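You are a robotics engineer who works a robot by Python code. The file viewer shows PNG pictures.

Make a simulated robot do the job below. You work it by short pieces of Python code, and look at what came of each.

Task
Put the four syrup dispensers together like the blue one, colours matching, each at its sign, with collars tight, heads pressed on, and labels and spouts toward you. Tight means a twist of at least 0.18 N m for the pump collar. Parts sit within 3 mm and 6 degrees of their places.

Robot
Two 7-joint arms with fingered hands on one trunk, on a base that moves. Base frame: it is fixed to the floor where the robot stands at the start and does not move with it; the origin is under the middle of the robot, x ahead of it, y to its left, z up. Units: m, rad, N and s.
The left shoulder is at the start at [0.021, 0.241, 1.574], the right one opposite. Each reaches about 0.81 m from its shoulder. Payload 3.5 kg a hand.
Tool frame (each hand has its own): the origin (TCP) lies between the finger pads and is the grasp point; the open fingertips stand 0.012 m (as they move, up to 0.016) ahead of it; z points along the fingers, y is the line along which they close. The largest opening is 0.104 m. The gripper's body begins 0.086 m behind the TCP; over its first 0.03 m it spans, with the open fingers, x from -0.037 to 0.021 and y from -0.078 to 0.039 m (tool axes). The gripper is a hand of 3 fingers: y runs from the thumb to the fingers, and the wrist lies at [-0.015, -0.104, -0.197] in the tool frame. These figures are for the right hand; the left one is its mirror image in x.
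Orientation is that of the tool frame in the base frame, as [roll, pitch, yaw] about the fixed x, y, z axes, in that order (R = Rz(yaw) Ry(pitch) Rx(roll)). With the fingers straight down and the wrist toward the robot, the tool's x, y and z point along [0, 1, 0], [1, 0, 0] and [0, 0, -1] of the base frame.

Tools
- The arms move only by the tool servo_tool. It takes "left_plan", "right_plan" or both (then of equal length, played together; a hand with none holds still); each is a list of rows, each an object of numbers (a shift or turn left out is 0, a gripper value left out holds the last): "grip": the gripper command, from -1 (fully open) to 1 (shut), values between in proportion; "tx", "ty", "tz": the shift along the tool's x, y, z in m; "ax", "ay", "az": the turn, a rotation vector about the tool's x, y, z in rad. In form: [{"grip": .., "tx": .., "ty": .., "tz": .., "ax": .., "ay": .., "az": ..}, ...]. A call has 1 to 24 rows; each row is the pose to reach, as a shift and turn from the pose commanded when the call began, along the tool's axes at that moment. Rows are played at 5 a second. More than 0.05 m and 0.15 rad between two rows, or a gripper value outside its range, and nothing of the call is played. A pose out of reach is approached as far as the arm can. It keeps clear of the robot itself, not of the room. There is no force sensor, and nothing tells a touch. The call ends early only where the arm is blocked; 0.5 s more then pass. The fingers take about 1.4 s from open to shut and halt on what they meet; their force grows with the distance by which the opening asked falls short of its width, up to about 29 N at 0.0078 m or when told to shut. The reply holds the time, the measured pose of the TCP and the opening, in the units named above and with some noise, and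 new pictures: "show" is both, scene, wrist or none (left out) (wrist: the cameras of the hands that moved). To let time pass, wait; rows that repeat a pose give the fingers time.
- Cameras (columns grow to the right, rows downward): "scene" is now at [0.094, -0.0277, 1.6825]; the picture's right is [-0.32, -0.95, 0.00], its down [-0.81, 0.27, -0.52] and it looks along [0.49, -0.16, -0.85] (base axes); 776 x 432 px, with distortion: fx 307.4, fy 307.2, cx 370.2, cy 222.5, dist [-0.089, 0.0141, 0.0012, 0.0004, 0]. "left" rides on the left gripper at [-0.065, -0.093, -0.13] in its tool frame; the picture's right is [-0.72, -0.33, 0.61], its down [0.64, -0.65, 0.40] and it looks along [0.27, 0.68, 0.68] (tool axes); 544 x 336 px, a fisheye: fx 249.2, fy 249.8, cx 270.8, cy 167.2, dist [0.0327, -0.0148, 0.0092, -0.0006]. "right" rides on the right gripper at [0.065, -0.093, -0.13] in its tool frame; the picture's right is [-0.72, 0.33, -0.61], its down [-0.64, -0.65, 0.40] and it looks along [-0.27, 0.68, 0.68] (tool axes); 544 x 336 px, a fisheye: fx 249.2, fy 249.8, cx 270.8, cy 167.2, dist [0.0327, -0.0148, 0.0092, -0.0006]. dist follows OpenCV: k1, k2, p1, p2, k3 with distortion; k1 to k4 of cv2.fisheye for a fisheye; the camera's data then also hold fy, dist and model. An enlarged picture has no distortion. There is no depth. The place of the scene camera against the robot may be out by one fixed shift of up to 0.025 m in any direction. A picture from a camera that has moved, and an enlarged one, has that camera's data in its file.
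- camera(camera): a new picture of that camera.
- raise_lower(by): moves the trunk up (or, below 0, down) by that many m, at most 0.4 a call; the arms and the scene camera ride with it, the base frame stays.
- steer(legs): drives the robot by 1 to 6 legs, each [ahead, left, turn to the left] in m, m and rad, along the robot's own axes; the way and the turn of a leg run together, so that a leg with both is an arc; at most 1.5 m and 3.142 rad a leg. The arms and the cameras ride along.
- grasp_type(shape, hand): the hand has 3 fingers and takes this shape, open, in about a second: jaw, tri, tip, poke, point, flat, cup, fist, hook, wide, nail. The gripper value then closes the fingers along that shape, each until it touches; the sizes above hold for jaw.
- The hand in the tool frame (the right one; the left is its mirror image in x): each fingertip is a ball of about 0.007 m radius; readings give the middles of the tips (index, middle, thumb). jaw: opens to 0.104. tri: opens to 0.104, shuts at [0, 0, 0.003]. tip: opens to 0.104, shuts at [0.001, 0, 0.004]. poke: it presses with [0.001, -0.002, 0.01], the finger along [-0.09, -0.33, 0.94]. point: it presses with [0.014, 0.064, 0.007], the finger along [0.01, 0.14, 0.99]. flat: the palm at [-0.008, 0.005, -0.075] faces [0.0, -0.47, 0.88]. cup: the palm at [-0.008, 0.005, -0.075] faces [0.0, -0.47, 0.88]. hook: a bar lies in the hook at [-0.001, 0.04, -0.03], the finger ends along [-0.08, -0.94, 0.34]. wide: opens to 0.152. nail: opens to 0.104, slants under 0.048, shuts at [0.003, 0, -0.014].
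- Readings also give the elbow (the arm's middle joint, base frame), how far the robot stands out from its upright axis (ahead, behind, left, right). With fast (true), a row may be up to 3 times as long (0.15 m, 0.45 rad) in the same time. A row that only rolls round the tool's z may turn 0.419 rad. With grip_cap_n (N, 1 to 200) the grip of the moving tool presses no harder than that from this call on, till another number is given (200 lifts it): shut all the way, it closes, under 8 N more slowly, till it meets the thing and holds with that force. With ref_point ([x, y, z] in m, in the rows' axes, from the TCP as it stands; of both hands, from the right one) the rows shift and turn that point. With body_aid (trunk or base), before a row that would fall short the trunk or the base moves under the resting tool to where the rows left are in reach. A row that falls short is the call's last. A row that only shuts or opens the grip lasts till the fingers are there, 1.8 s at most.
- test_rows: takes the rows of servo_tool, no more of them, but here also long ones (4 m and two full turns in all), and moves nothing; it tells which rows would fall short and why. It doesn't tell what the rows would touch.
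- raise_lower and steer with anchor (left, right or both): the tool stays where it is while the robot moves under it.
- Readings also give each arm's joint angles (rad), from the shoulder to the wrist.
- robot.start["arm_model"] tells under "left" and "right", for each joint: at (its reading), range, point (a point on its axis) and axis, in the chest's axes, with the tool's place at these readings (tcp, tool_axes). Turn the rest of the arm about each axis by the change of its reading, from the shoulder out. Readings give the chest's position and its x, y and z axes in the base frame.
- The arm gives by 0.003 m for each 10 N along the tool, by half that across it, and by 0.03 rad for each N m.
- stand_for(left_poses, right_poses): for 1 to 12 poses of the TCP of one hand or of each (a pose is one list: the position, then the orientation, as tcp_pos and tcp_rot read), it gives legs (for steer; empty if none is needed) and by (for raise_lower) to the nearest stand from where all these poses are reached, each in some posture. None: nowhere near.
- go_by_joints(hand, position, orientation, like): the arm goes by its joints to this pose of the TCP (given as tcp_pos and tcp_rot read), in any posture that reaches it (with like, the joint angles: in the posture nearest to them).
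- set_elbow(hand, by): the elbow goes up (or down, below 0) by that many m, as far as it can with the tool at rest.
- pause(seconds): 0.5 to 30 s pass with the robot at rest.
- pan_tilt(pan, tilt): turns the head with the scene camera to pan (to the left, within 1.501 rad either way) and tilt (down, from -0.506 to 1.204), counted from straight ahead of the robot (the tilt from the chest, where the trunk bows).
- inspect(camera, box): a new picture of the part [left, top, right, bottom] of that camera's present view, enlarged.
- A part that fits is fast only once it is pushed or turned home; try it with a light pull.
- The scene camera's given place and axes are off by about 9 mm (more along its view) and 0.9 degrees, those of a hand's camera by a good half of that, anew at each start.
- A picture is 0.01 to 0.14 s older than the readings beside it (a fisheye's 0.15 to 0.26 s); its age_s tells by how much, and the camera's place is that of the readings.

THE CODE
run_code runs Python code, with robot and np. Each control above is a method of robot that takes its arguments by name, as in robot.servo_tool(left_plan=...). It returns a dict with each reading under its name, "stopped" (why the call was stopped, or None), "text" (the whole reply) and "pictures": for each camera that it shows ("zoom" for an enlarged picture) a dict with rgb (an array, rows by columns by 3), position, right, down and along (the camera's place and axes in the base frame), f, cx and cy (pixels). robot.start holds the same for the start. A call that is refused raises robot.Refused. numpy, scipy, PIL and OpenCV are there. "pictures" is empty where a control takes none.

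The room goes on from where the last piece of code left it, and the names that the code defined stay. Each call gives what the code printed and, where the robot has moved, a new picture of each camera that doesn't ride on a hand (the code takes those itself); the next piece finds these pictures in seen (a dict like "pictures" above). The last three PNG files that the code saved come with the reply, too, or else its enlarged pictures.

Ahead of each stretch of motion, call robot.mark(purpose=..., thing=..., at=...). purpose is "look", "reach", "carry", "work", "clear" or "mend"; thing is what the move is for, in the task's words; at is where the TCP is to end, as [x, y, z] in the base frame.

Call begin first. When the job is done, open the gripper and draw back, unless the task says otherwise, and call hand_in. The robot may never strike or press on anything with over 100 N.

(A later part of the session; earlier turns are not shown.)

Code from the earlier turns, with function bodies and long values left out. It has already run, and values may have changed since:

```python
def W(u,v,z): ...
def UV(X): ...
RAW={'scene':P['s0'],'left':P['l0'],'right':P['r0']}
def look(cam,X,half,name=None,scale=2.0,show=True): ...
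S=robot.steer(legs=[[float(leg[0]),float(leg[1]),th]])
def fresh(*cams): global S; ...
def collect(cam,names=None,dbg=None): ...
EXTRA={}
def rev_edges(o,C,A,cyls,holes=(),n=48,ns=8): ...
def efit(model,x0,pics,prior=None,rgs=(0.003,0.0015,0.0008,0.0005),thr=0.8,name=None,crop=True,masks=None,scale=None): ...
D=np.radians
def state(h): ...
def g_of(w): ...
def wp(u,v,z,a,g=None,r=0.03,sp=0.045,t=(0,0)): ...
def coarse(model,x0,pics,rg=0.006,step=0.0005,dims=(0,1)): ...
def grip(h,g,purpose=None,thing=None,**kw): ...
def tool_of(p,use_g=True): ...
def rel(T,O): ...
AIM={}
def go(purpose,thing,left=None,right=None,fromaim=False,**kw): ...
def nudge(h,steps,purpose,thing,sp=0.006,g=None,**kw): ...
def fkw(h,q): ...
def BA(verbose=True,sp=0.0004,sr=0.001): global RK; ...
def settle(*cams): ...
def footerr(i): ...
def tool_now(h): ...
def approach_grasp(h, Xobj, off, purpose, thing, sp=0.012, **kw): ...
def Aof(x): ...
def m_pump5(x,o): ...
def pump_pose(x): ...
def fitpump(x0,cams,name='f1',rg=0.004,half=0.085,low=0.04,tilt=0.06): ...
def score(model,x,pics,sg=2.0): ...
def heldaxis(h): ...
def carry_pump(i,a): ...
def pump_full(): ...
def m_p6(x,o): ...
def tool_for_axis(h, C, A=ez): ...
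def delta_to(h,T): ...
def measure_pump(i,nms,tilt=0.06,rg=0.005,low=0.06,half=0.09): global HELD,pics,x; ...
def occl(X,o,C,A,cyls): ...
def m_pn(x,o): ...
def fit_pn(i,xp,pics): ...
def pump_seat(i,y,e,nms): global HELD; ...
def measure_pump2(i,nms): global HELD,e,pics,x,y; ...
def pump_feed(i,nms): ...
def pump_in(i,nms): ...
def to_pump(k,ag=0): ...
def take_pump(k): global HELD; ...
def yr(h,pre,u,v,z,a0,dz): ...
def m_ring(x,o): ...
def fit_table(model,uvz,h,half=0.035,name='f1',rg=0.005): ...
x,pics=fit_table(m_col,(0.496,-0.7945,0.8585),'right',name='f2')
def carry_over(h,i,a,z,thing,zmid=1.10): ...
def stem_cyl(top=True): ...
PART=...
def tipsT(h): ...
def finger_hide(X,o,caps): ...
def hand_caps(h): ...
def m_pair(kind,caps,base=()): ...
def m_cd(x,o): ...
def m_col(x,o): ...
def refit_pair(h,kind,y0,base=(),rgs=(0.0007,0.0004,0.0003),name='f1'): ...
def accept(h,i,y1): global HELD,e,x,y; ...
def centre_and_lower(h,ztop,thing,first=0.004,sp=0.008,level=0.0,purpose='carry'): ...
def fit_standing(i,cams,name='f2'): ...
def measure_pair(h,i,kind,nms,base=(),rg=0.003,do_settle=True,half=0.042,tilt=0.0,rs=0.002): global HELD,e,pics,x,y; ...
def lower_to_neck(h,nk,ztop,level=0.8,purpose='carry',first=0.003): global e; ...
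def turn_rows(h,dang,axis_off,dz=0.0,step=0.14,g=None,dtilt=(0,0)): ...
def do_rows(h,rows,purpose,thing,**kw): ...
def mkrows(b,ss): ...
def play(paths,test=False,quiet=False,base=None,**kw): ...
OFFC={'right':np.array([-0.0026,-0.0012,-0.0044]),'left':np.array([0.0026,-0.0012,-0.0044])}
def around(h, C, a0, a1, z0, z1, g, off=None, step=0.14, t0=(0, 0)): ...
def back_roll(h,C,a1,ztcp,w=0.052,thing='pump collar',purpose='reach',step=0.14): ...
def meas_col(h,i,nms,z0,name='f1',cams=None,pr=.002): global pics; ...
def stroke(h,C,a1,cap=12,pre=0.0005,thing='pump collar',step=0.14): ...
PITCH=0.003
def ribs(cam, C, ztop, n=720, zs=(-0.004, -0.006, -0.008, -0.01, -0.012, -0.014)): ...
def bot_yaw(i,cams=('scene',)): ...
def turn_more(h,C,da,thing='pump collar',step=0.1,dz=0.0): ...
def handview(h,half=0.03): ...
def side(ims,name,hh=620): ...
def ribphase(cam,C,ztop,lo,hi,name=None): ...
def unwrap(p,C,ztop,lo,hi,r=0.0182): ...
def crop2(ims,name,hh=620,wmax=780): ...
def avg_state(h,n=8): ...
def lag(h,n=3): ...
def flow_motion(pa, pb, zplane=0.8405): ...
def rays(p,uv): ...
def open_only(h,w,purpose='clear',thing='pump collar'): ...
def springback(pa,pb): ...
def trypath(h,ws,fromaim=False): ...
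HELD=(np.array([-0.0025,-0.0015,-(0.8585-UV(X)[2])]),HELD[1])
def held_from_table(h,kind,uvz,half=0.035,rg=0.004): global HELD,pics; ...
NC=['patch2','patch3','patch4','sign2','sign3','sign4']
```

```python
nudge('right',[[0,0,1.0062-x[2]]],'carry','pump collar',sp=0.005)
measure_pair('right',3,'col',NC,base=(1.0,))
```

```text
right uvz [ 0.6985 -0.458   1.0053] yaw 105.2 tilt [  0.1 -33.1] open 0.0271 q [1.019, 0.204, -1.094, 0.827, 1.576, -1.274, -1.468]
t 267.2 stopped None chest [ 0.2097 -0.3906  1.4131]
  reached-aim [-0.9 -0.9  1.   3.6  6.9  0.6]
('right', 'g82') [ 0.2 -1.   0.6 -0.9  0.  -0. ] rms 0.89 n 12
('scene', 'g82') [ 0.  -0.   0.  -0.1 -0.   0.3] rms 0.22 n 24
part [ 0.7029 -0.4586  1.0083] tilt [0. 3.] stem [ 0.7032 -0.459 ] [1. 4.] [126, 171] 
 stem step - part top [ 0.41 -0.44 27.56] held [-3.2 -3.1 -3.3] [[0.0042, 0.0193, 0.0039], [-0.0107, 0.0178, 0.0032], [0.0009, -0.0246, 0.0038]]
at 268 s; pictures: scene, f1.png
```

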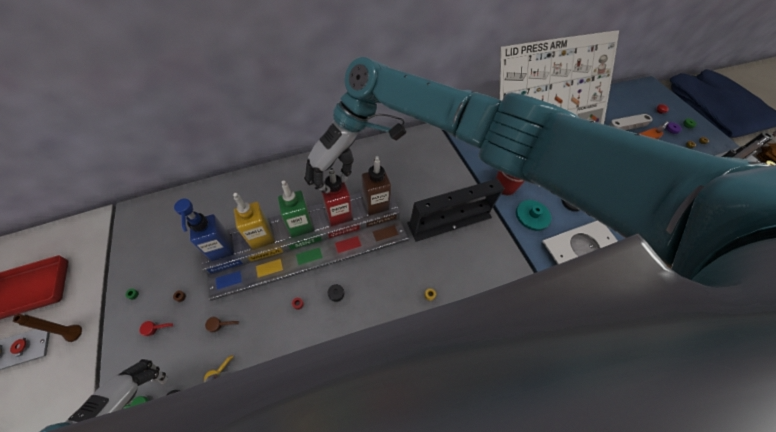

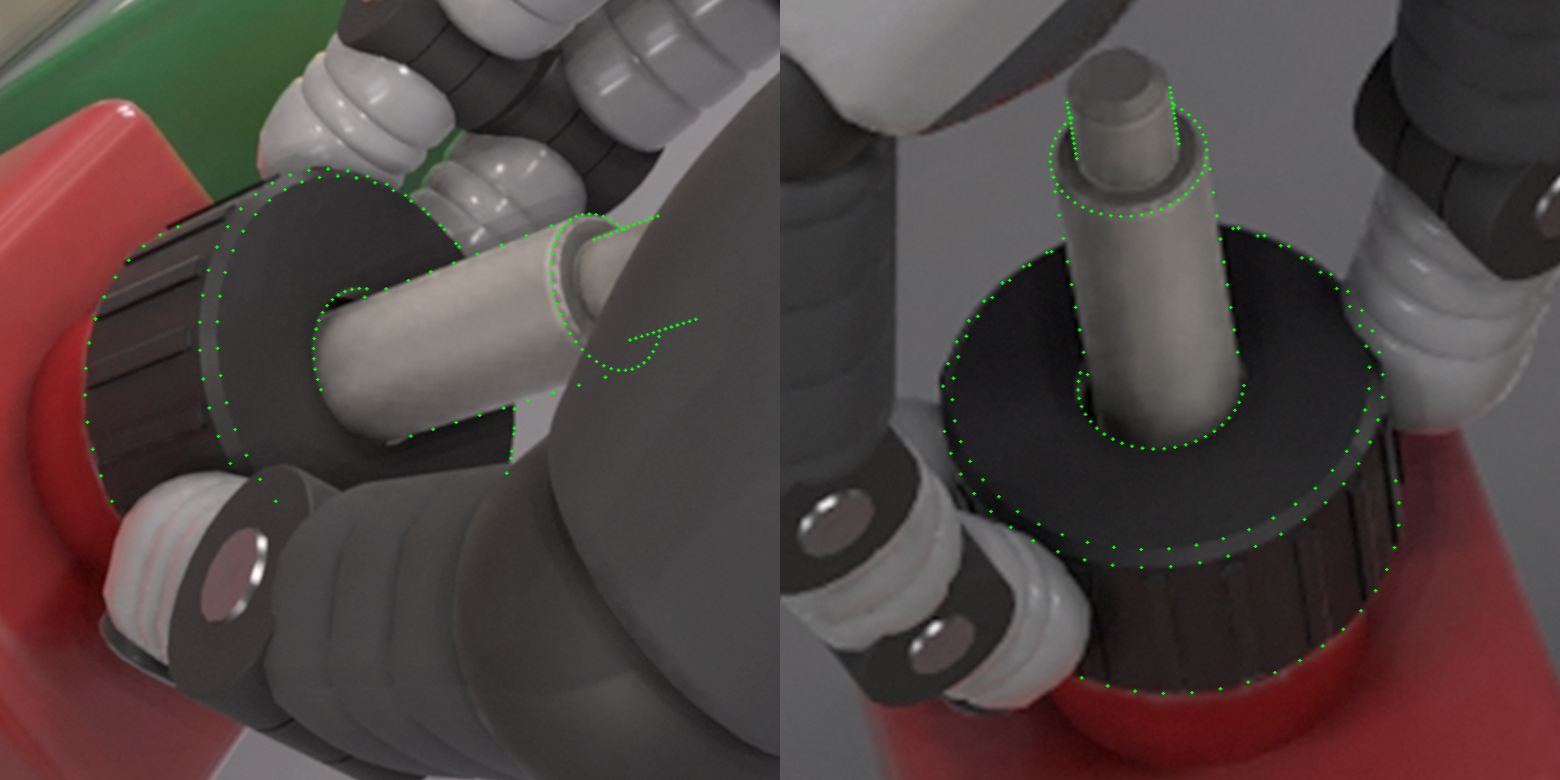

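```python
def first_stroke(h,a1,pre=0.001):
    off=UV(tool_now(h)[1]@HELD[0])[:2];da=D(a1)-AIM[h][3]
    R_=turn_rows(h,da,off,PITCH*da/(2*np.pi));R_[:,2]-=pre*np.minimum(1,np.arange(1,len(R_)+1)/3)
    r=do_rows(h,R_,'work','pump collar');print(S[h+'_fingertips']);return r
C3=np.array([0.7030,-0.4586])
r=first_stroke('right',-90)
if r is not None:
    back_roll('right',C3,108,1.002)
    yc=meas_col('right',3,NC,1.0068)
```

```text
right uvz [ 0.7067 -0.461   1.0029] yaw -89.6 tilt [17.4 27.1] open 0.0262 q [1.065, -0.337, -1.045, 0.38, 0.276, -1.758, 2.232]
t 273.6 stopped None chest [ 0.2106 -0.3898  1.4129]
  reached-aim [ 0.4  1.3  1.2  7.8  2.1 -3.7]
[[0.0048, 0.0172, 0.0036], [-0.0107, 0.0178, 0.0032], [0.0001, -0.0251, 0.0026]]
right uvz [ 0.7012 -0.4585  1.0018] yaw 108.1 tilt [7.2 2.4] open 0.051 q [1.176, 0.164, -1.497, 0.649, 2.005, -1.204, -1.627]
t 281.0 stopped None chest [ 0.2104 -0.3912  1.4143]
  reached-aim [ 1.1 -0.3 -0.2  1.4  7.2  2.4]
('right', 'g83') [-0.5 -0.  -0.  -0.4  0.8 -0.1] rms 0.83 n 12
('scene', 'g83') [ 0.  -0.  -0.   0.1 -0.1  0. ] rms 0.25 n 24
collar [ 0.703  -0.4585  1.0067] tilt [-3. -2.] stem [ 0.7034 -0.4589] [ 2. -3.] [164, 190]
at 281 s; pictures: scene, f1.png
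```

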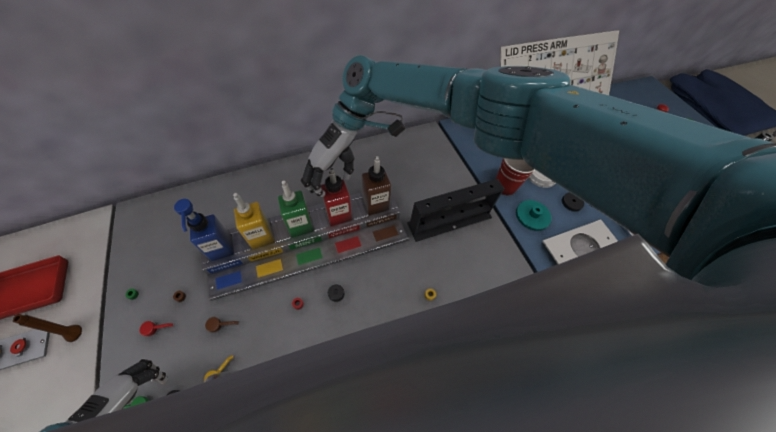

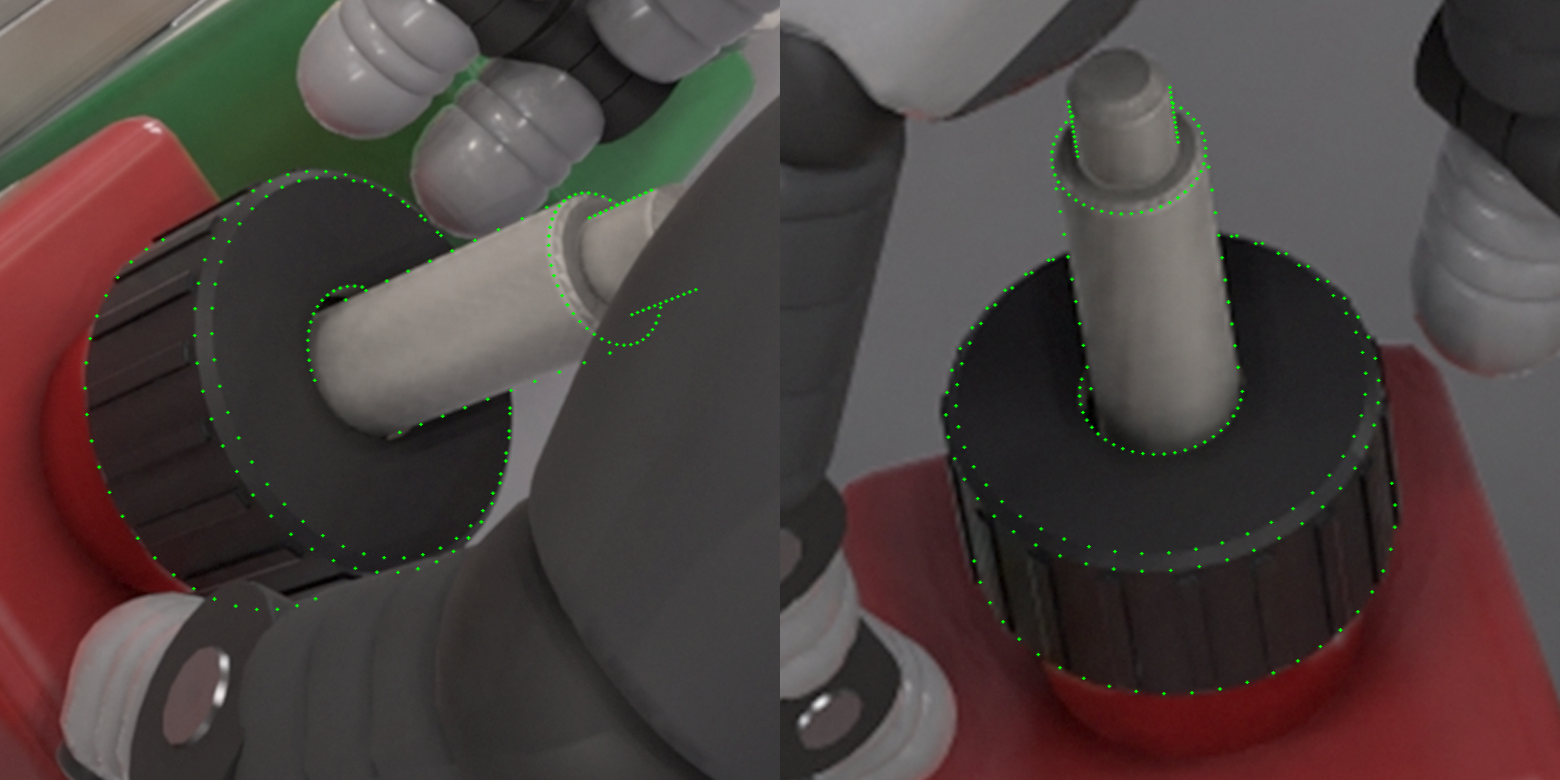

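```python
r=stroke('right',C3,-90,pre=0.0)
r=r and back_roll('right',C3,108,1.0003)
r=r and stroke('right',C3,-90,pre=0.0)
OFFC['right']=np.array([-0.0012,-0.0018,-0.0044])
r=r and back_roll('right',C3,108,0.9985)
yc=meas_col('right',3,NC,1.0036)
```

```text
right uvz [ 0.7016 -0.4588  1.0015] yaw 107.9 tilt [4.4 1.4] open 0.0287 q [1.176, 0.164, -1.499, 0.649, 2.005, -1.203, -1.623]
t 283.4 stopped None chest [ 0.2105 -0.391   1.4143]
[[0.0056, 0.0193, 0.004], [-0.0107, 0.0196, 0.0037], [0.0004, -0.0245, 0.0027]]
right uvz [ 0.7065 -0.46    0.9985] yaw -89.8 tilt [3.6 0. ] open 0.0275 q [1.129, -0.304, -1.466, 0.415, 0.702, -1.721, 2.353]
t 289.5 stopped None chest [ 0.2107 -0.3904  1.4133]
  reached-aim [ 0.9 -0.2 -1.9  4.   3.6  0. ]
[[0.0056, 0.0193, 0.004], [-0.01, 0.0193, 0.0047], [0.0011, -0.0236, 0.003]]
right uvz [ 0.7011 -0.4583  1.0002] yaw 108.2 tilt [4.4 4.6] open 0.0515 q [1.223, 0.159, -1.66, 0.634, 2.171, -1.164, -1.663]
t 297.1 stopped None chest [ 0.2107 -0.3904  1.4131]
  reached-aim [ 0.9 -0.  -0.1  3.4  4.4  4.6]
right uvz [ 0.7012 -0.4583  1.    ] yaw 108.2 tilt [4.4 4.6] open 0.0309 q [1.223, 0.159, -1.66, 0.635, 2.171, -1.162, -1.662]
t 298.6 stopped None chest [ 0.2109 -0.3906  1.4131]
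[[0.0055, 0.0199, 0.004], [-0.0098, 0.0197, 0.0043], [-0.0002, -0.0237, 0.0026]]
right uvz [ 0.7057 -0.4601  0.9973] yaw -90.0 tilt [7.6 3. ] open 0.0283 q [1.121, -0.323, -1.419, 0.375, 0.654, -1.71, 2.334]
t 304.7 stopped None chest [ 0.2096 -0.3914  1.4151]
  reached-aim [ 0.1 -0.3 -1.3 -0.   7.6  3. ]
[[0.0055, 0.0199, 0.004], [-0.0098, 0.0197, 0.0043], [-0.0002, -0.024, 0.003]]
right uvz [ 0.7022 -0.4571  0.9981] yaw 108.5 tilt [8.8 0.8] open 0.0505 q [1.203, 0.147, -1.602, 0.609, 2.119, -1.182, -1.674]
t 312.2 stopped None chest [ 0.21   -0.3913  1.4132]
  reached-aim [ 0.9  0.1 -0.4  8.4  8.8  0.8]
('right', 'g84') [-0.6  0.   0.5  0.2  1.2  0.8] rms 0.65 n 12
('scene', 'g84') [ 0.  -0.  -0.  -0.1  0.   0.1] rms 0.23 n 24
collar [ 0.7038 -0.4589  1.0032] tilt [-4. -3.] stem [ 0.7042 -0.4594] [-1. -0.] [160, 184]
at 313 s; pictures: scene, f1.png
```

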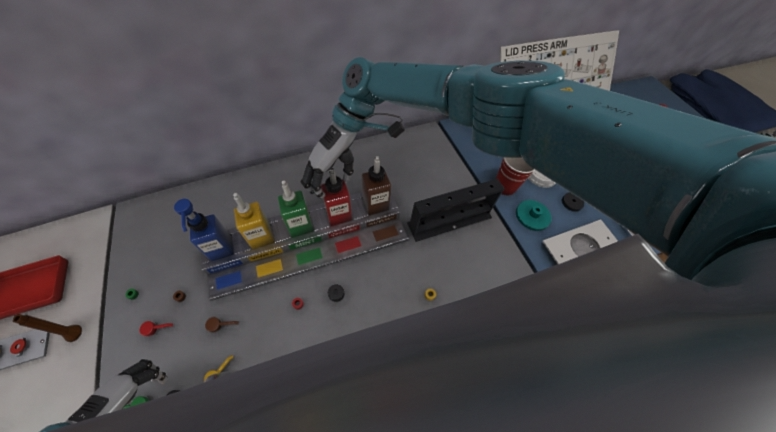

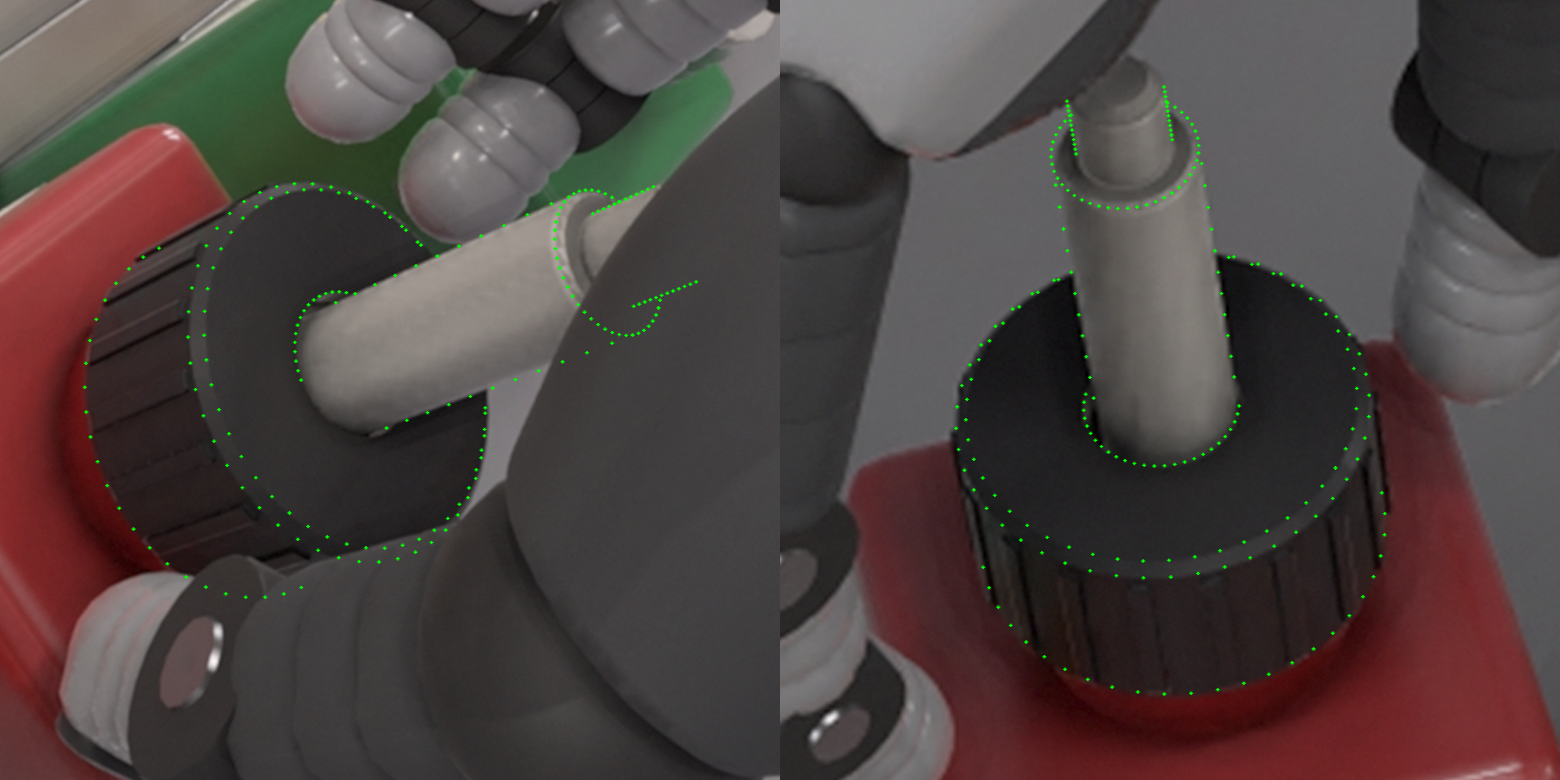

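```python
C3=np.array([0.7033,-0.4588])
r=stroke('right',C3,-52,cap=27,pre=0.0)
settle('scene','right');print('lag',np.round((state('right')-AIM['right'])*1000,1));bot_yaw(3)
v1=handview('right');sA=look('scene',W(*C3,0.995),0.03);crop2([v1,sA],'b')
```

```text
right uvz [ 0.702  -0.4569  0.9981] yaw 108.4 tilt [9.7 1.1] open 0.0277 q [1.203, 0.147, -1.602, 0.611, 2.119, -1.182, -1.67]
t 314.2 stopped None chest [ 0.21   -0.3911  1.4132]
[[0.0056, 0.0177, 0.0039], [-0.0103, 0.0165, 0.0039], [-0.0006, -0.0263, 0.003]]
right uvz [ 0.7054 -0.4589  0.9954] yaw -51.4 tilt [ 4.5 -1.5] open 0.0208 q [1.112, 0.056, -1.611, 1.159, 0.585, -1.646, 2.107]
t 318.8 stopped None chest [ 0.2103 -0.3911  1.4131]
  reached-aim [ 0.   0.6 -1.8 10.8  4.5 -1.5]
[[0.0074, 0.0164, 0.0037], [-0.0103, 0.0165, 0.0039], [-0.0019, -0.0248, 0.0035]]
lag [ 0.1  0.4 -1.9  5.8  8.6  3. ]
bottle 3 neck [ 0.7018 -0.4588  0.9966] yaw -1.9 tilt [ 1. -8.] [116]
at 319 s; pictures: scene, b.png
```

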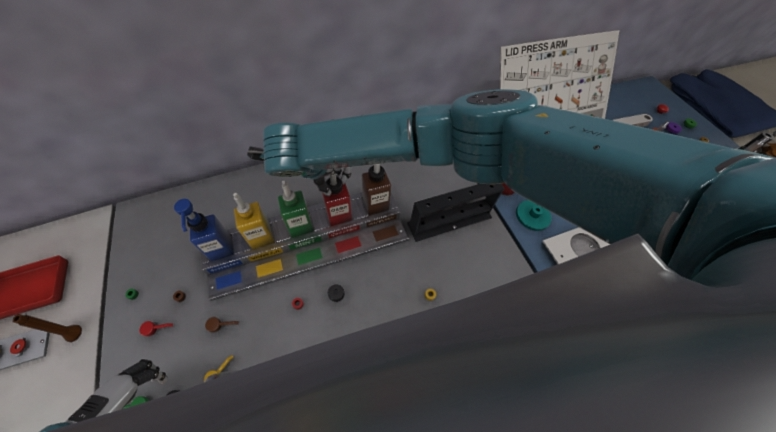

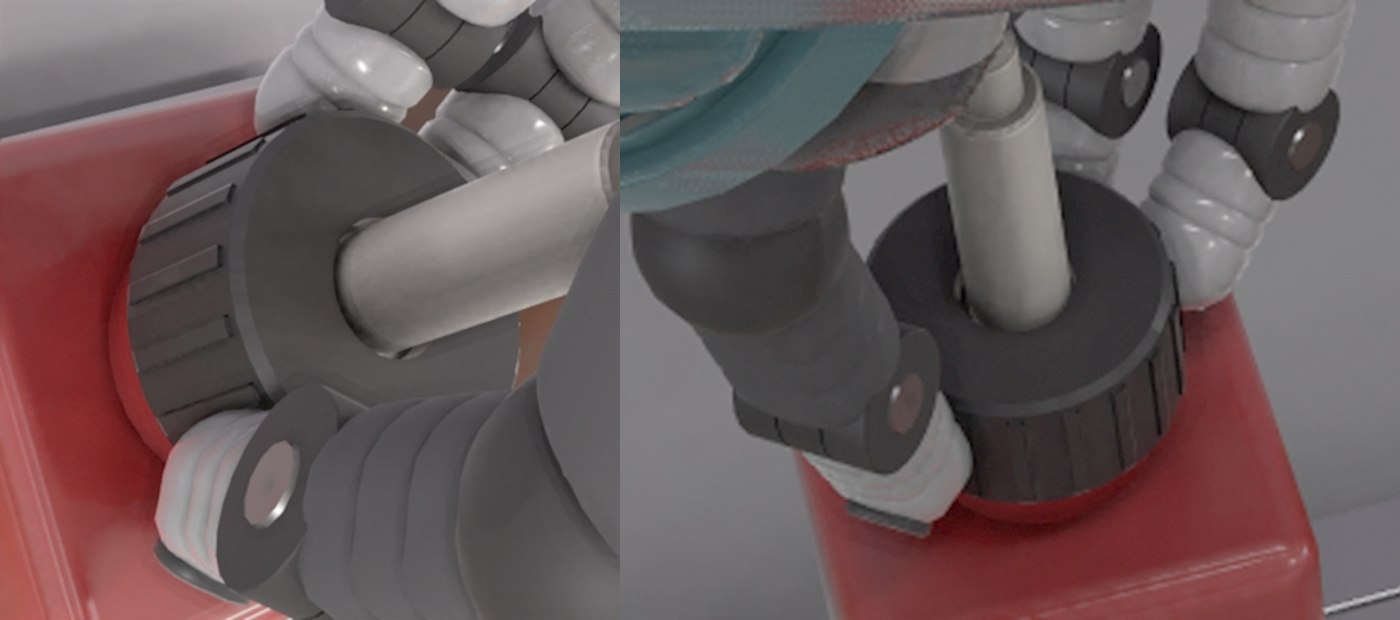

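```python
turn_more('right',C3,-14,step=0.06);lag('right',1);fresh('scene','right');pa=RAW['right'];bot_yaw(3)
v2=handview('right');sB=look('scene',W(*C3,0.995),0.03);crop2([v1,v2],'b');crop2([sA,sB],'c')
```

```text
right uvz [ 0.7067 -0.4601  0.9966] yaw -65.3 tilt [ 1.  -0.7] open 0.0207 q [1.108, -0.051, -1.571, 0.956, 0.635, -1.71, 2.22]
t 320.8 stopped None chest [ 0.2094 -0.3913  1.4136]
  reached-aim [ 1.6 -0.2 -0.6 12.1  1.  -0.7]
[[0.0074, 0.0164, 0.0037], [-0.011, 0.0181, 0.0041], [-0.0028, -0.0252, 0.0035]]
lag [ 1.6 -0.2 -0.6 12.1 -1.  -1.6] sd [0. 0. 0. 0. 0. 0.] tips [[7.4, 16.4, 3.7], [-11.0, 18.1, 4.1], [-1.7, -25.3, 2.8]]
bottle 3 neck [ 0.7029 -0.4579  0.9966] yaw -2.6 tilt [-16.  -1.] [117]
at 321 s; pictures: scene, b.png, c.png
```

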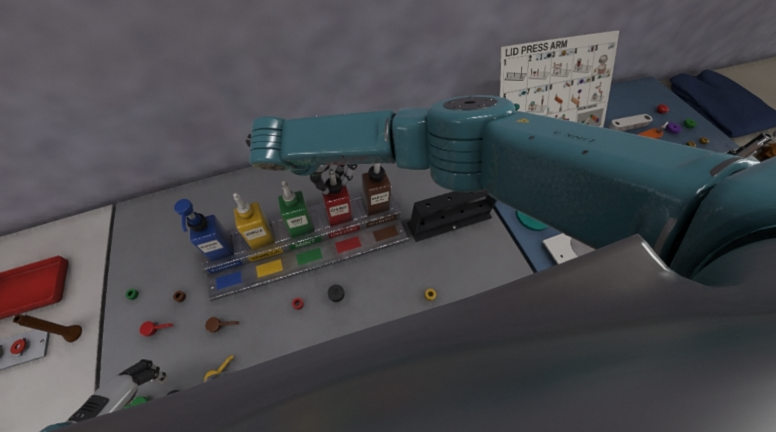

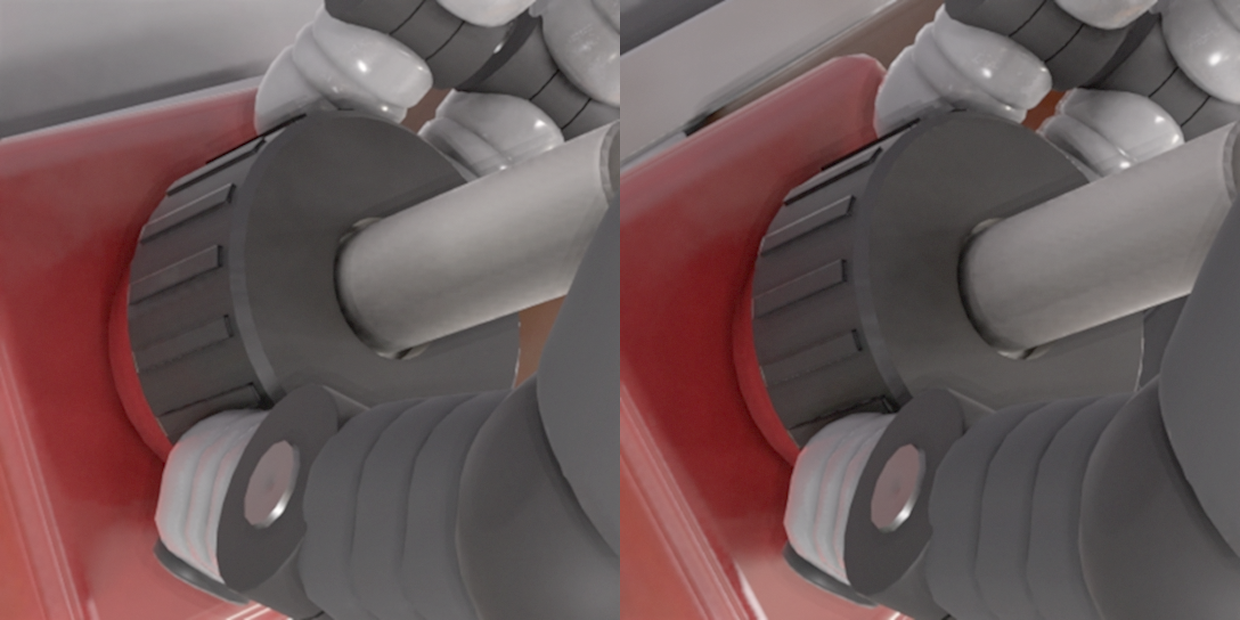

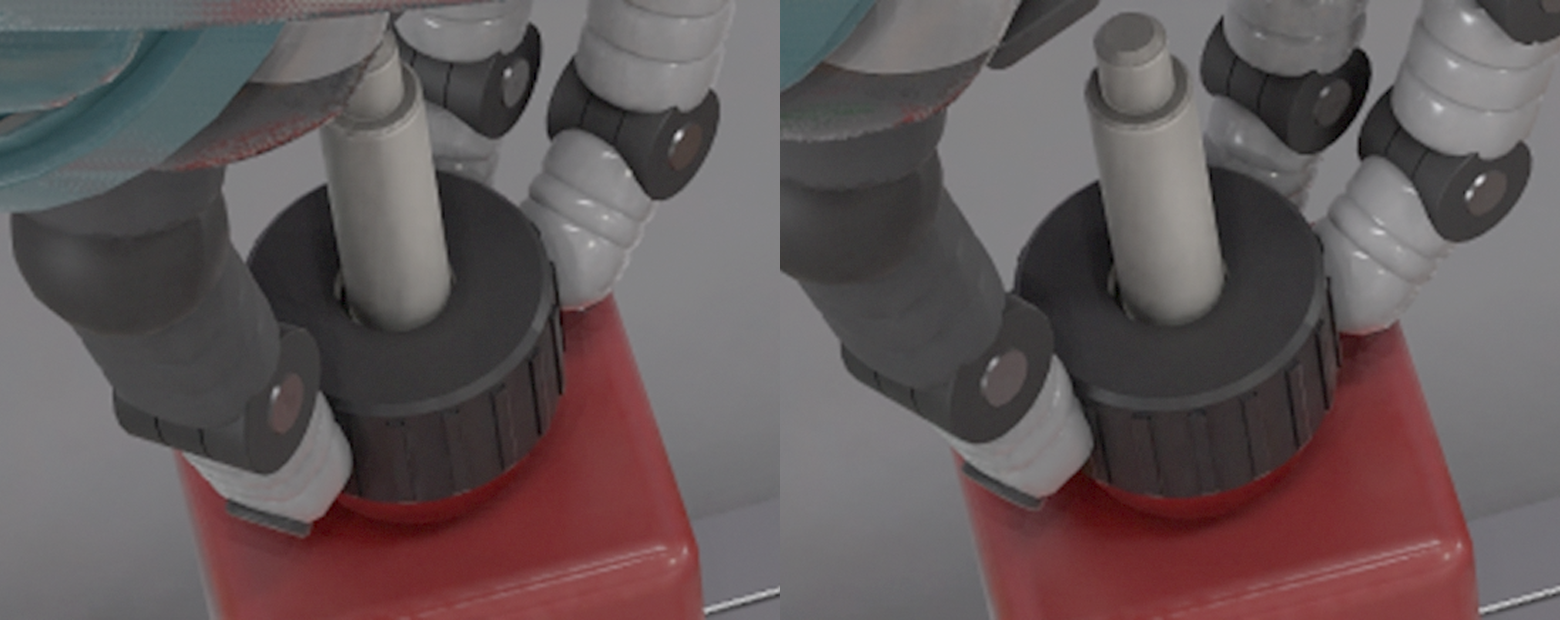

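```python
open_only('right',0.058);settle('right','scene');pb=RAW['right']
print(np.round((state('right')-AIM['right'])*1000,1));springback(pa,pb)
yc=meas_col('right',3,NC,1.0022);bot_yaw(3)
```

```text
right uvz [ 0.7044 -0.4598  0.9967] yaw -66.0 tilt [2.9 2.4] open 0.0571 q [1.107, -0.054, -1.566, 0.949, 0.639, -1.716, 2.225]
t 322.8 stopped None chest [ 0.2091 -0.3912  1.4136]
[[0.0063, 0.0369, 0.0031], [-0.0102, 0.0361, 0.0042], [-0.0006, -0.0367, 0.0033]]
[-0.6  0.1 -0.4  0.1  2.9  2.4]
spring-back mrad [ 9.6 10.5 11.1] n 70
('right', 'g88') [-0.5  0.3  0.2  0.3  1.  -0.6] rms 0.48 n 4
('scene', 'g88') [-0.   0.   0.  -0.  -0.   0.2] rms 0.29 n 24
collar [ 0.7037 -0.4589  1.0023] tilt [ 0. -6.] stem [ 0.7039 -0.4592] [2. 1.] [182, 204]
bottle 3 neck [ 0.704  -0.4588  0.9967] yaw -1.4 tilt [-1.  5.] [115]
at 324 s; pictures: scene, f1.png
```

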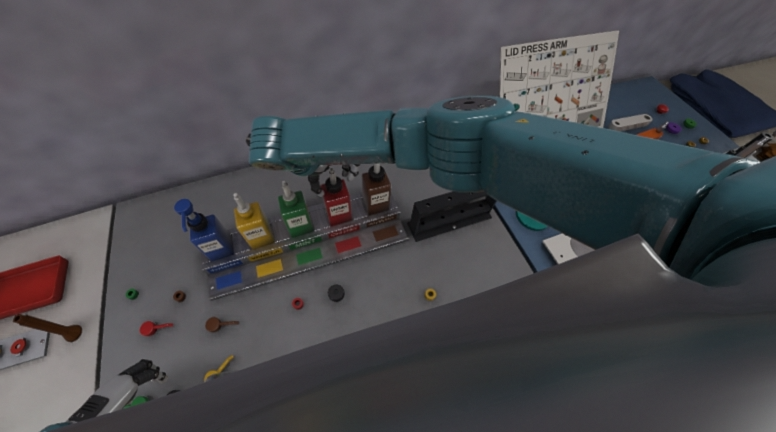

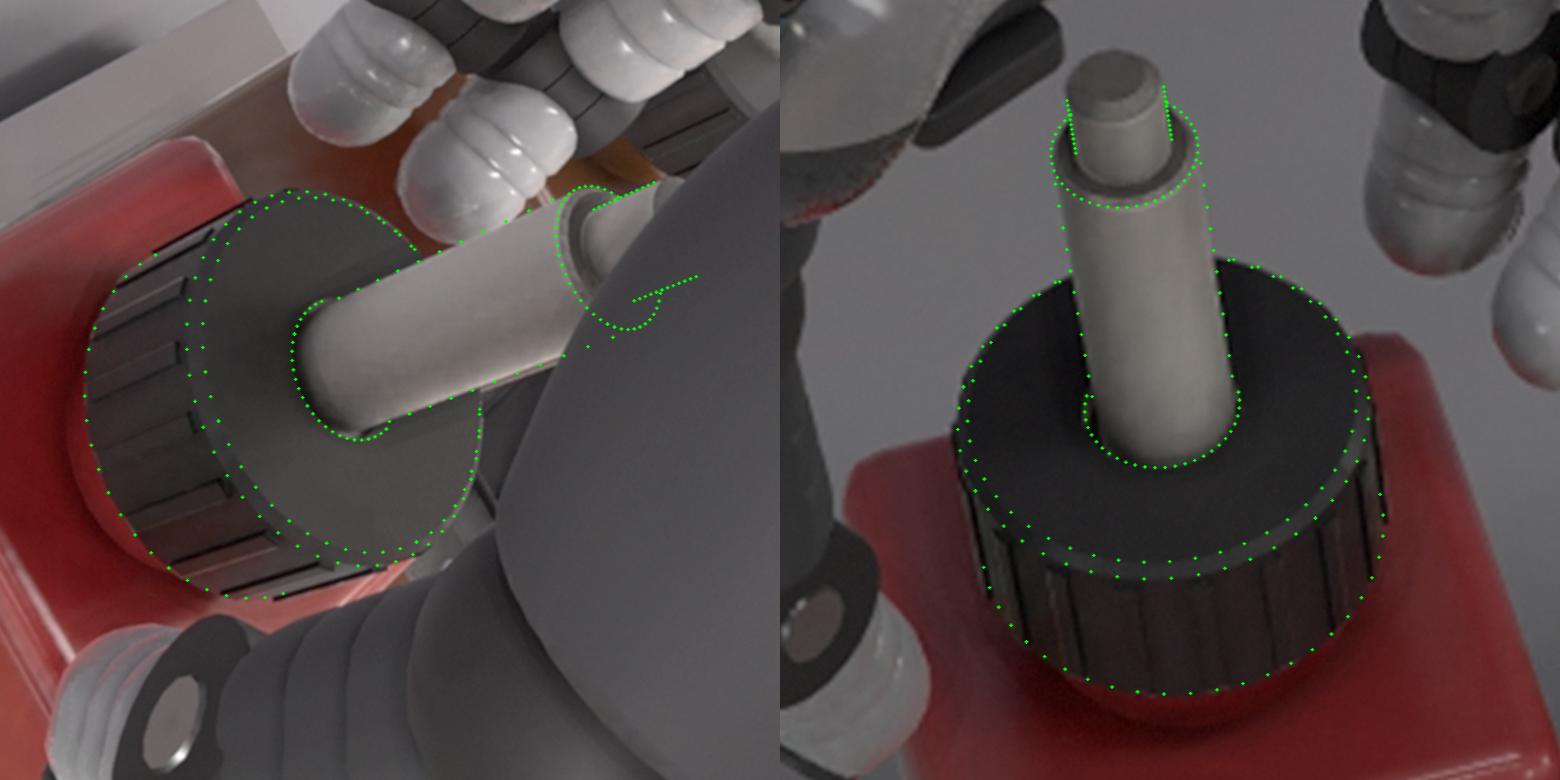

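```python
s=state('right')
up=wp(s[0],s[1],1.075,-66,r=0.015,sp=0.03,g=g_of(0.046))
for a in (30,50,70,90):
    print(a,trypath('right',[up,wp(0.61,-0.39,1.09,-10,r=0.06),wp(0.5225,-0.3092,1.0,a,r=0.05),wp(0.5225,-0.3092,0.852,a),wp(0.53,-0.32,1.0,a),wp(0.703,-0.459,1.09,90),wp(0.703,-0.459,1.01,90)]))
for a1,a0 in ((100,-50),(105,-60),(110,-70),(95,-40)):
    print('mint',a1,a0,trypath('right',[up,wp(0.61,-0.39,1.09,-10,r=0.06),wp(0.5163,-0.397,0.9,50),wp(0.55,-0.39,1.05,70),wp(0.7033,-0.3608,1.08,a1),wp(0.7033,-0.3608,1.0,a1),wp(0.7033,-0.3608,1.0,a0)]))
```

```text
30 ('every row is in reach', 31)
50 ('every row is in reach', 31)
70 ('every row is in reach', 34)
90 ('every row is in reach', 36)
mint 100 -50 ('right hand would fall short: row 17, 18, 19, 20, 21, 22, 23, 24 (row 17: joint 3, 7 at its end (1 is at the shoulder); short by 0.001 m and 0.052 rad; another posture of the arm reaches the last pose; with body_aid the robot looks for a place from which the ro', 46)
mint 105 -60 ('right hand would fall short: row 24 (row 24: joint 2 at its end (1 is at the shoulder); short by 0.001 m and 0.052 rad; the last pose is in reach with the trunk moved by -0.15 m; with body_aid the robot looks for a place from which the rows are in reach)', 49)
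mint 110 -70 ('right hand would fall short: row 13, 18, 19, 20, 21, 22, 23, 24 (row 13: the arm is stretched; short by 0.004 m and 0.017 rad; the last pose is in reach with the trunk moved by -0.2 m; with body_aid the robot looks for a place from which the rows are in reach)', 51)
mint 95 -40 ('every row is in reach', 44)
at 324 s; pictures: scene
```

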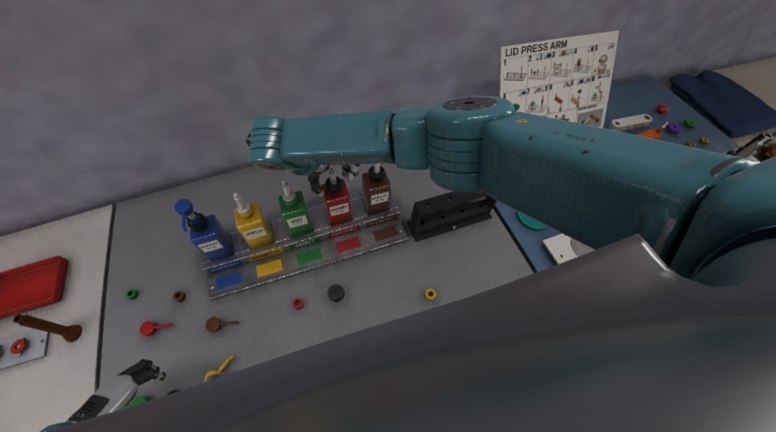

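```python
go('reach','red ring',right=[up,wp(0.61,-0.39,1.09,-10,r=0.06),wp(0.5225,-0.3092,1.0,60,r=0.05),wp(0.5225,-0.3092,0.91,60)],fromaim=True)
settle('right','scene')
def fit_ring2(h,uvz,cams=None,half=0.026,rg=0.004,name='f1'):
    global pics
    for c in('scene',h): collect(c,None)
    BA(0)
    pics=[look(c,W(*uvz),half) for c in (cams or (h,))];pics=[p for p in pics if p is not None]
    x=coarse(m_ring,[*uvz,0,0],pics,rg,0.0005);x=efit(m_ring,x,pics,prior=[.003,.003,.0007,.002,.002],rgs=(0.001,0.0006,0.0004),name=name);print('ring',x[:3],efit.n);return x
xr=fit_ring2('right',(0.5225,-0.3092,0.8535),('right','scene'))
```

```text
right uvz [ 0.5226 -0.3101  0.91  ] yaw 60.2 tilt [3.5 4.9] open 0.0464 q [1.103, 0.117, -2.087, 1.536, 0.356, -0.609, 1.117]
t 328.6 stopped None chest [ 0.2093 -0.3911  1.4134]
  reached-aim [ 0.1 -0.9  0.   4.   3.5  4.9]
('scene', 'g89') [ 0.1  0.  -0.1  0.  -0.1  0.2] rms 0.24 n 16
ring [ 0.5231 -0.3104  0.8532] [137, 77]
at 329 s; pictures: scene, f1.png
```

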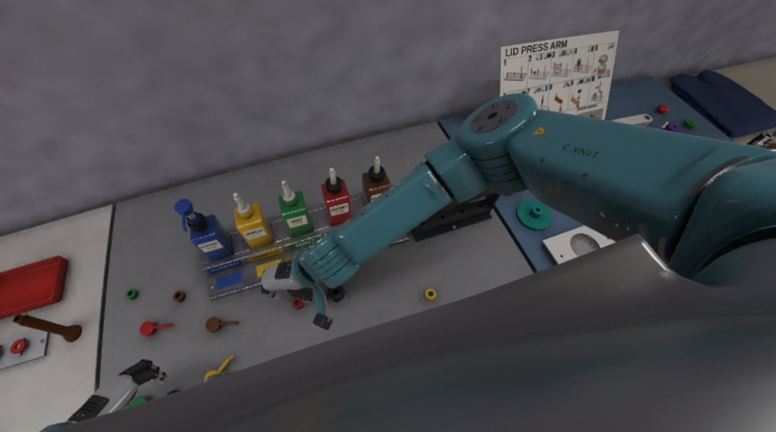

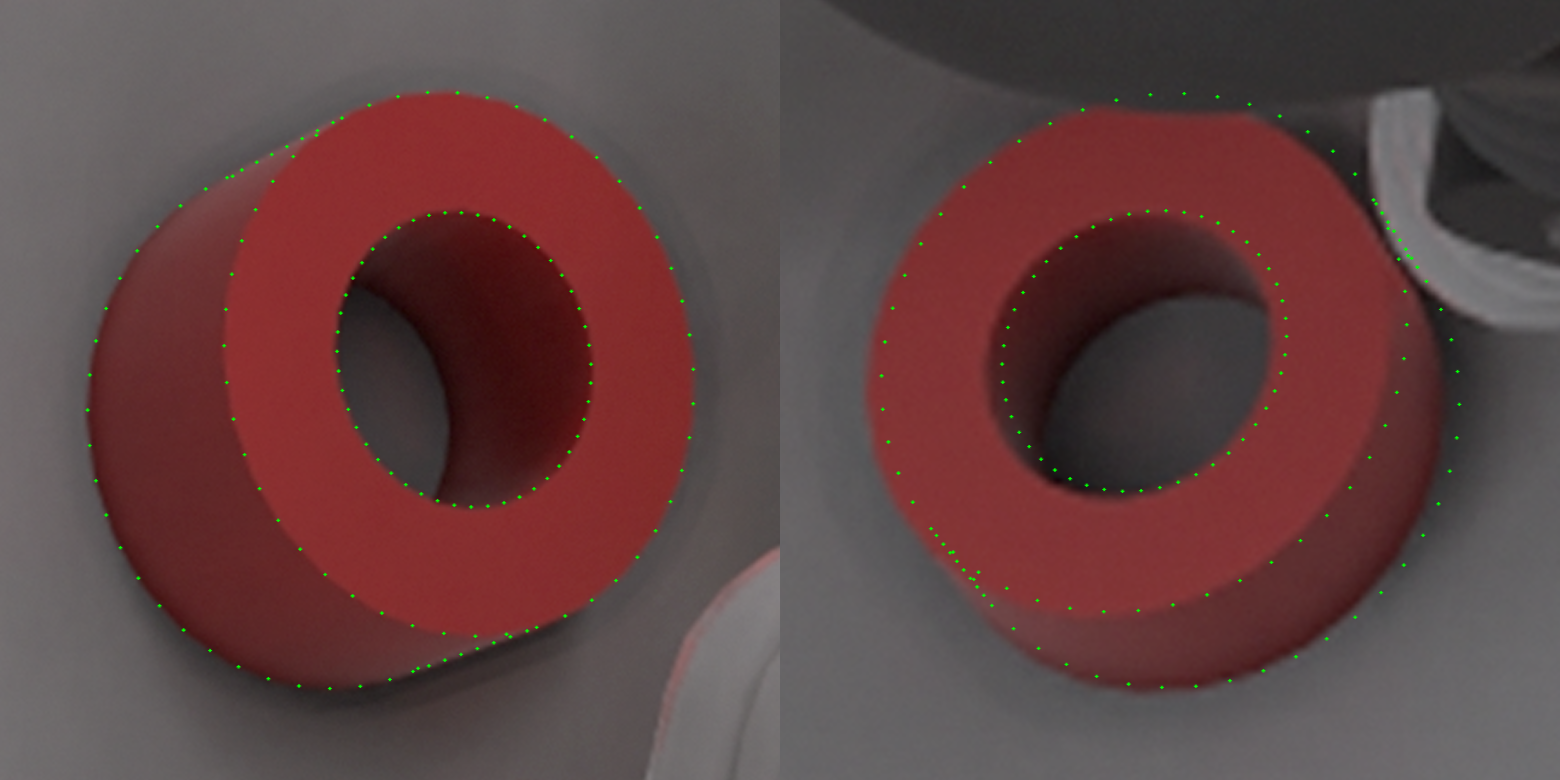

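```python
approach_grasp('right',W(*xr[:3]),[-0.0024,-0.0012,-0.001],'reach','red ring',sp=0.02)
grip('right',1,grip_cap_n=8)
settle('right');xh=held_from_table('right','ring',xr[:3],half=0.028)
```

```text
shift [ -0.3905   2.5935 -58.3605]
right uvz [ 0.5227 -0.3079  0.852 ] yaw 60.2 tilt [4.9 5.3] open 0.0464 q [0.953, 0.056, -2.084, 1.281, 0.283, -0.48, 1.087]
t 330.1 stopped None chest [ 0.209  -0.3912  1.4135]
  reached-aim [ 0.6 -1.3  0.4  3.   4.9  5.3]
right uvz [ 0.5227 -0.3082  0.8517] yaw 60.2 tilt [5.7 4.8] open 0.0268 q [0.953, 0.058, -2.082, 1.281, 0.281, -0.48, 1.089]
t 331.2 stopped None chest [ 0.2091 -0.3912  1.4135]
[[0.0059, 0.0183, 0.004], [-0.0108, 0.0169, 0.0041], [0.0001, -0.0225, 0.0027]]
part [ 0.5215 -0.3088  0.8538  0.0009 -0.0017] held [-0.9 -0.8 -1.4]
at 332 s; pictures: scene, f1.png
```

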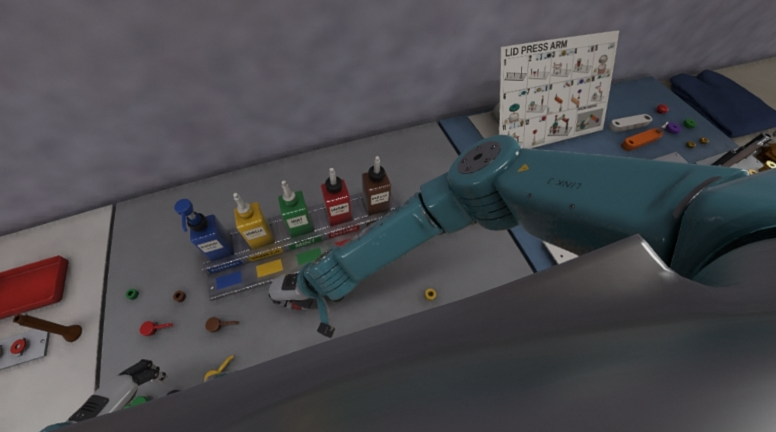

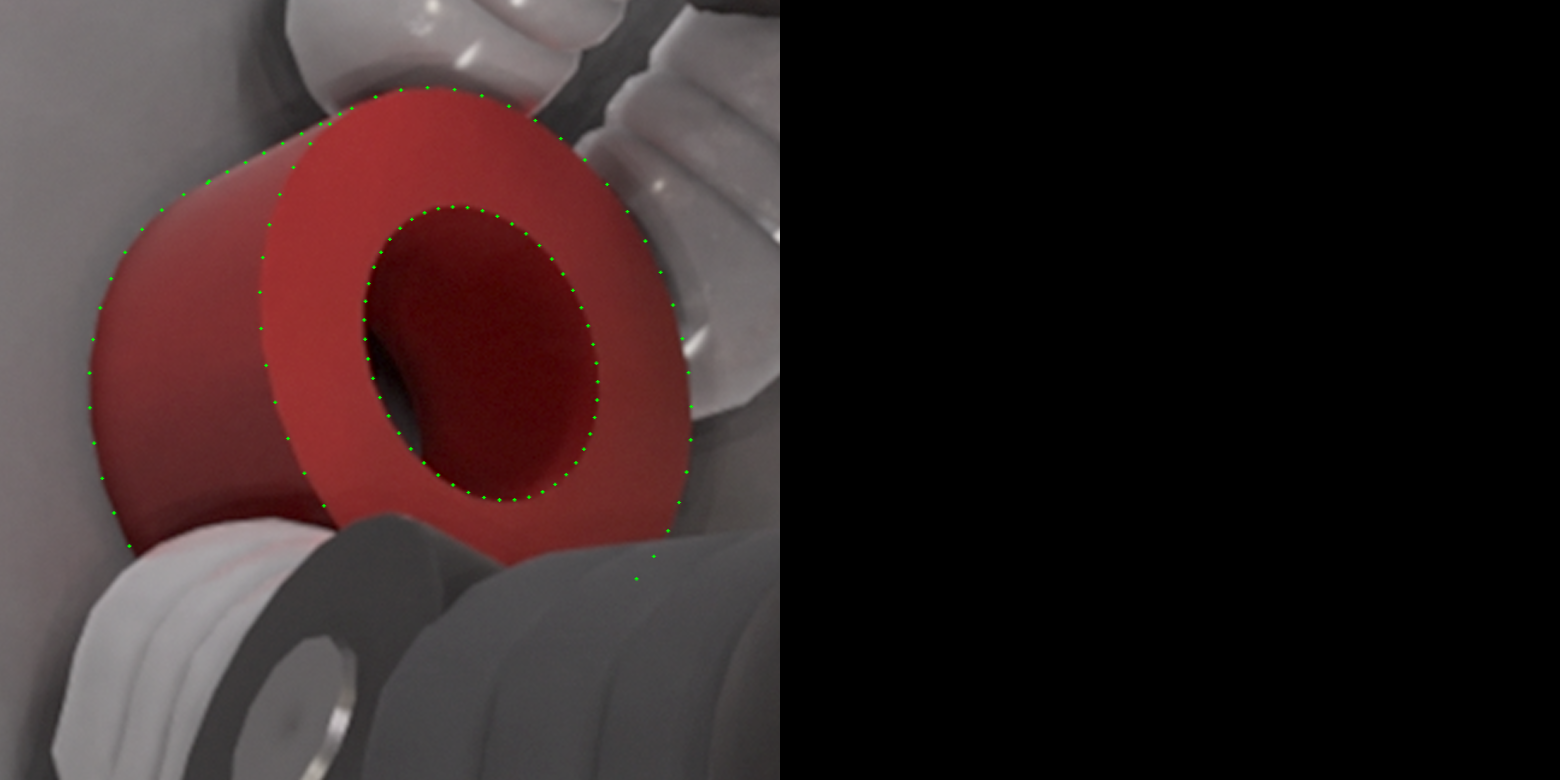

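```python
print(S['right_fingertips'],S['right_opening'])
if S['right_opening']<0.0235:
    EXTRA['neck3']=W(0.7038,-0.459,0.9964)
    carry_over('right',3,90,1.066,'red ring')
    measure_pair('right',3,'ring',NC,base=(1.004,),tilt=0.03)
```

```text
[[0.005, 0.014, 0.0043], [-0.0118, 0.012, 0.0041], [-0.0003, -0.0198, 0.0019]] 0.0161
right uvz [ 0.7012 -0.4557  1.0657] yaw 89.9 tilt [ 2.6 -3. ] open 0.0158 q [1.422, 0.4, -1.819, 1.171, 2.157, -0.829, -1.115]
t 335.3 stopped None chest [ 0.2093 -0.391   1.4134]
  reached-aim [-1.7  2.6  1.1 -2.4  2.6 -3. ]
('right', 'g91') [-0.5  0.3  0.1  0.5  1.  -0.1] rms 0.71 n 12
('scene', 'g91') [ 0.   0.  -0.  -0.  -0.   0.2] rms 0.20 n 24
part [ 0.702  -0.4574  1.0657] tilt [8. 8.] stem [ 0.7037 -0.4594] [-1. 35.] [127, 146] 
 stem step - part top [  2.97  -2.03 -29.86] held [-0.9 -0.6 -1.1] [[0.0064, 0.0138, 0.0027], [-0.0118, 0.012, 0.0041], [0.0012, -0.0175, 0.003]]
at 336 s; pictures: scene, f1.png
```

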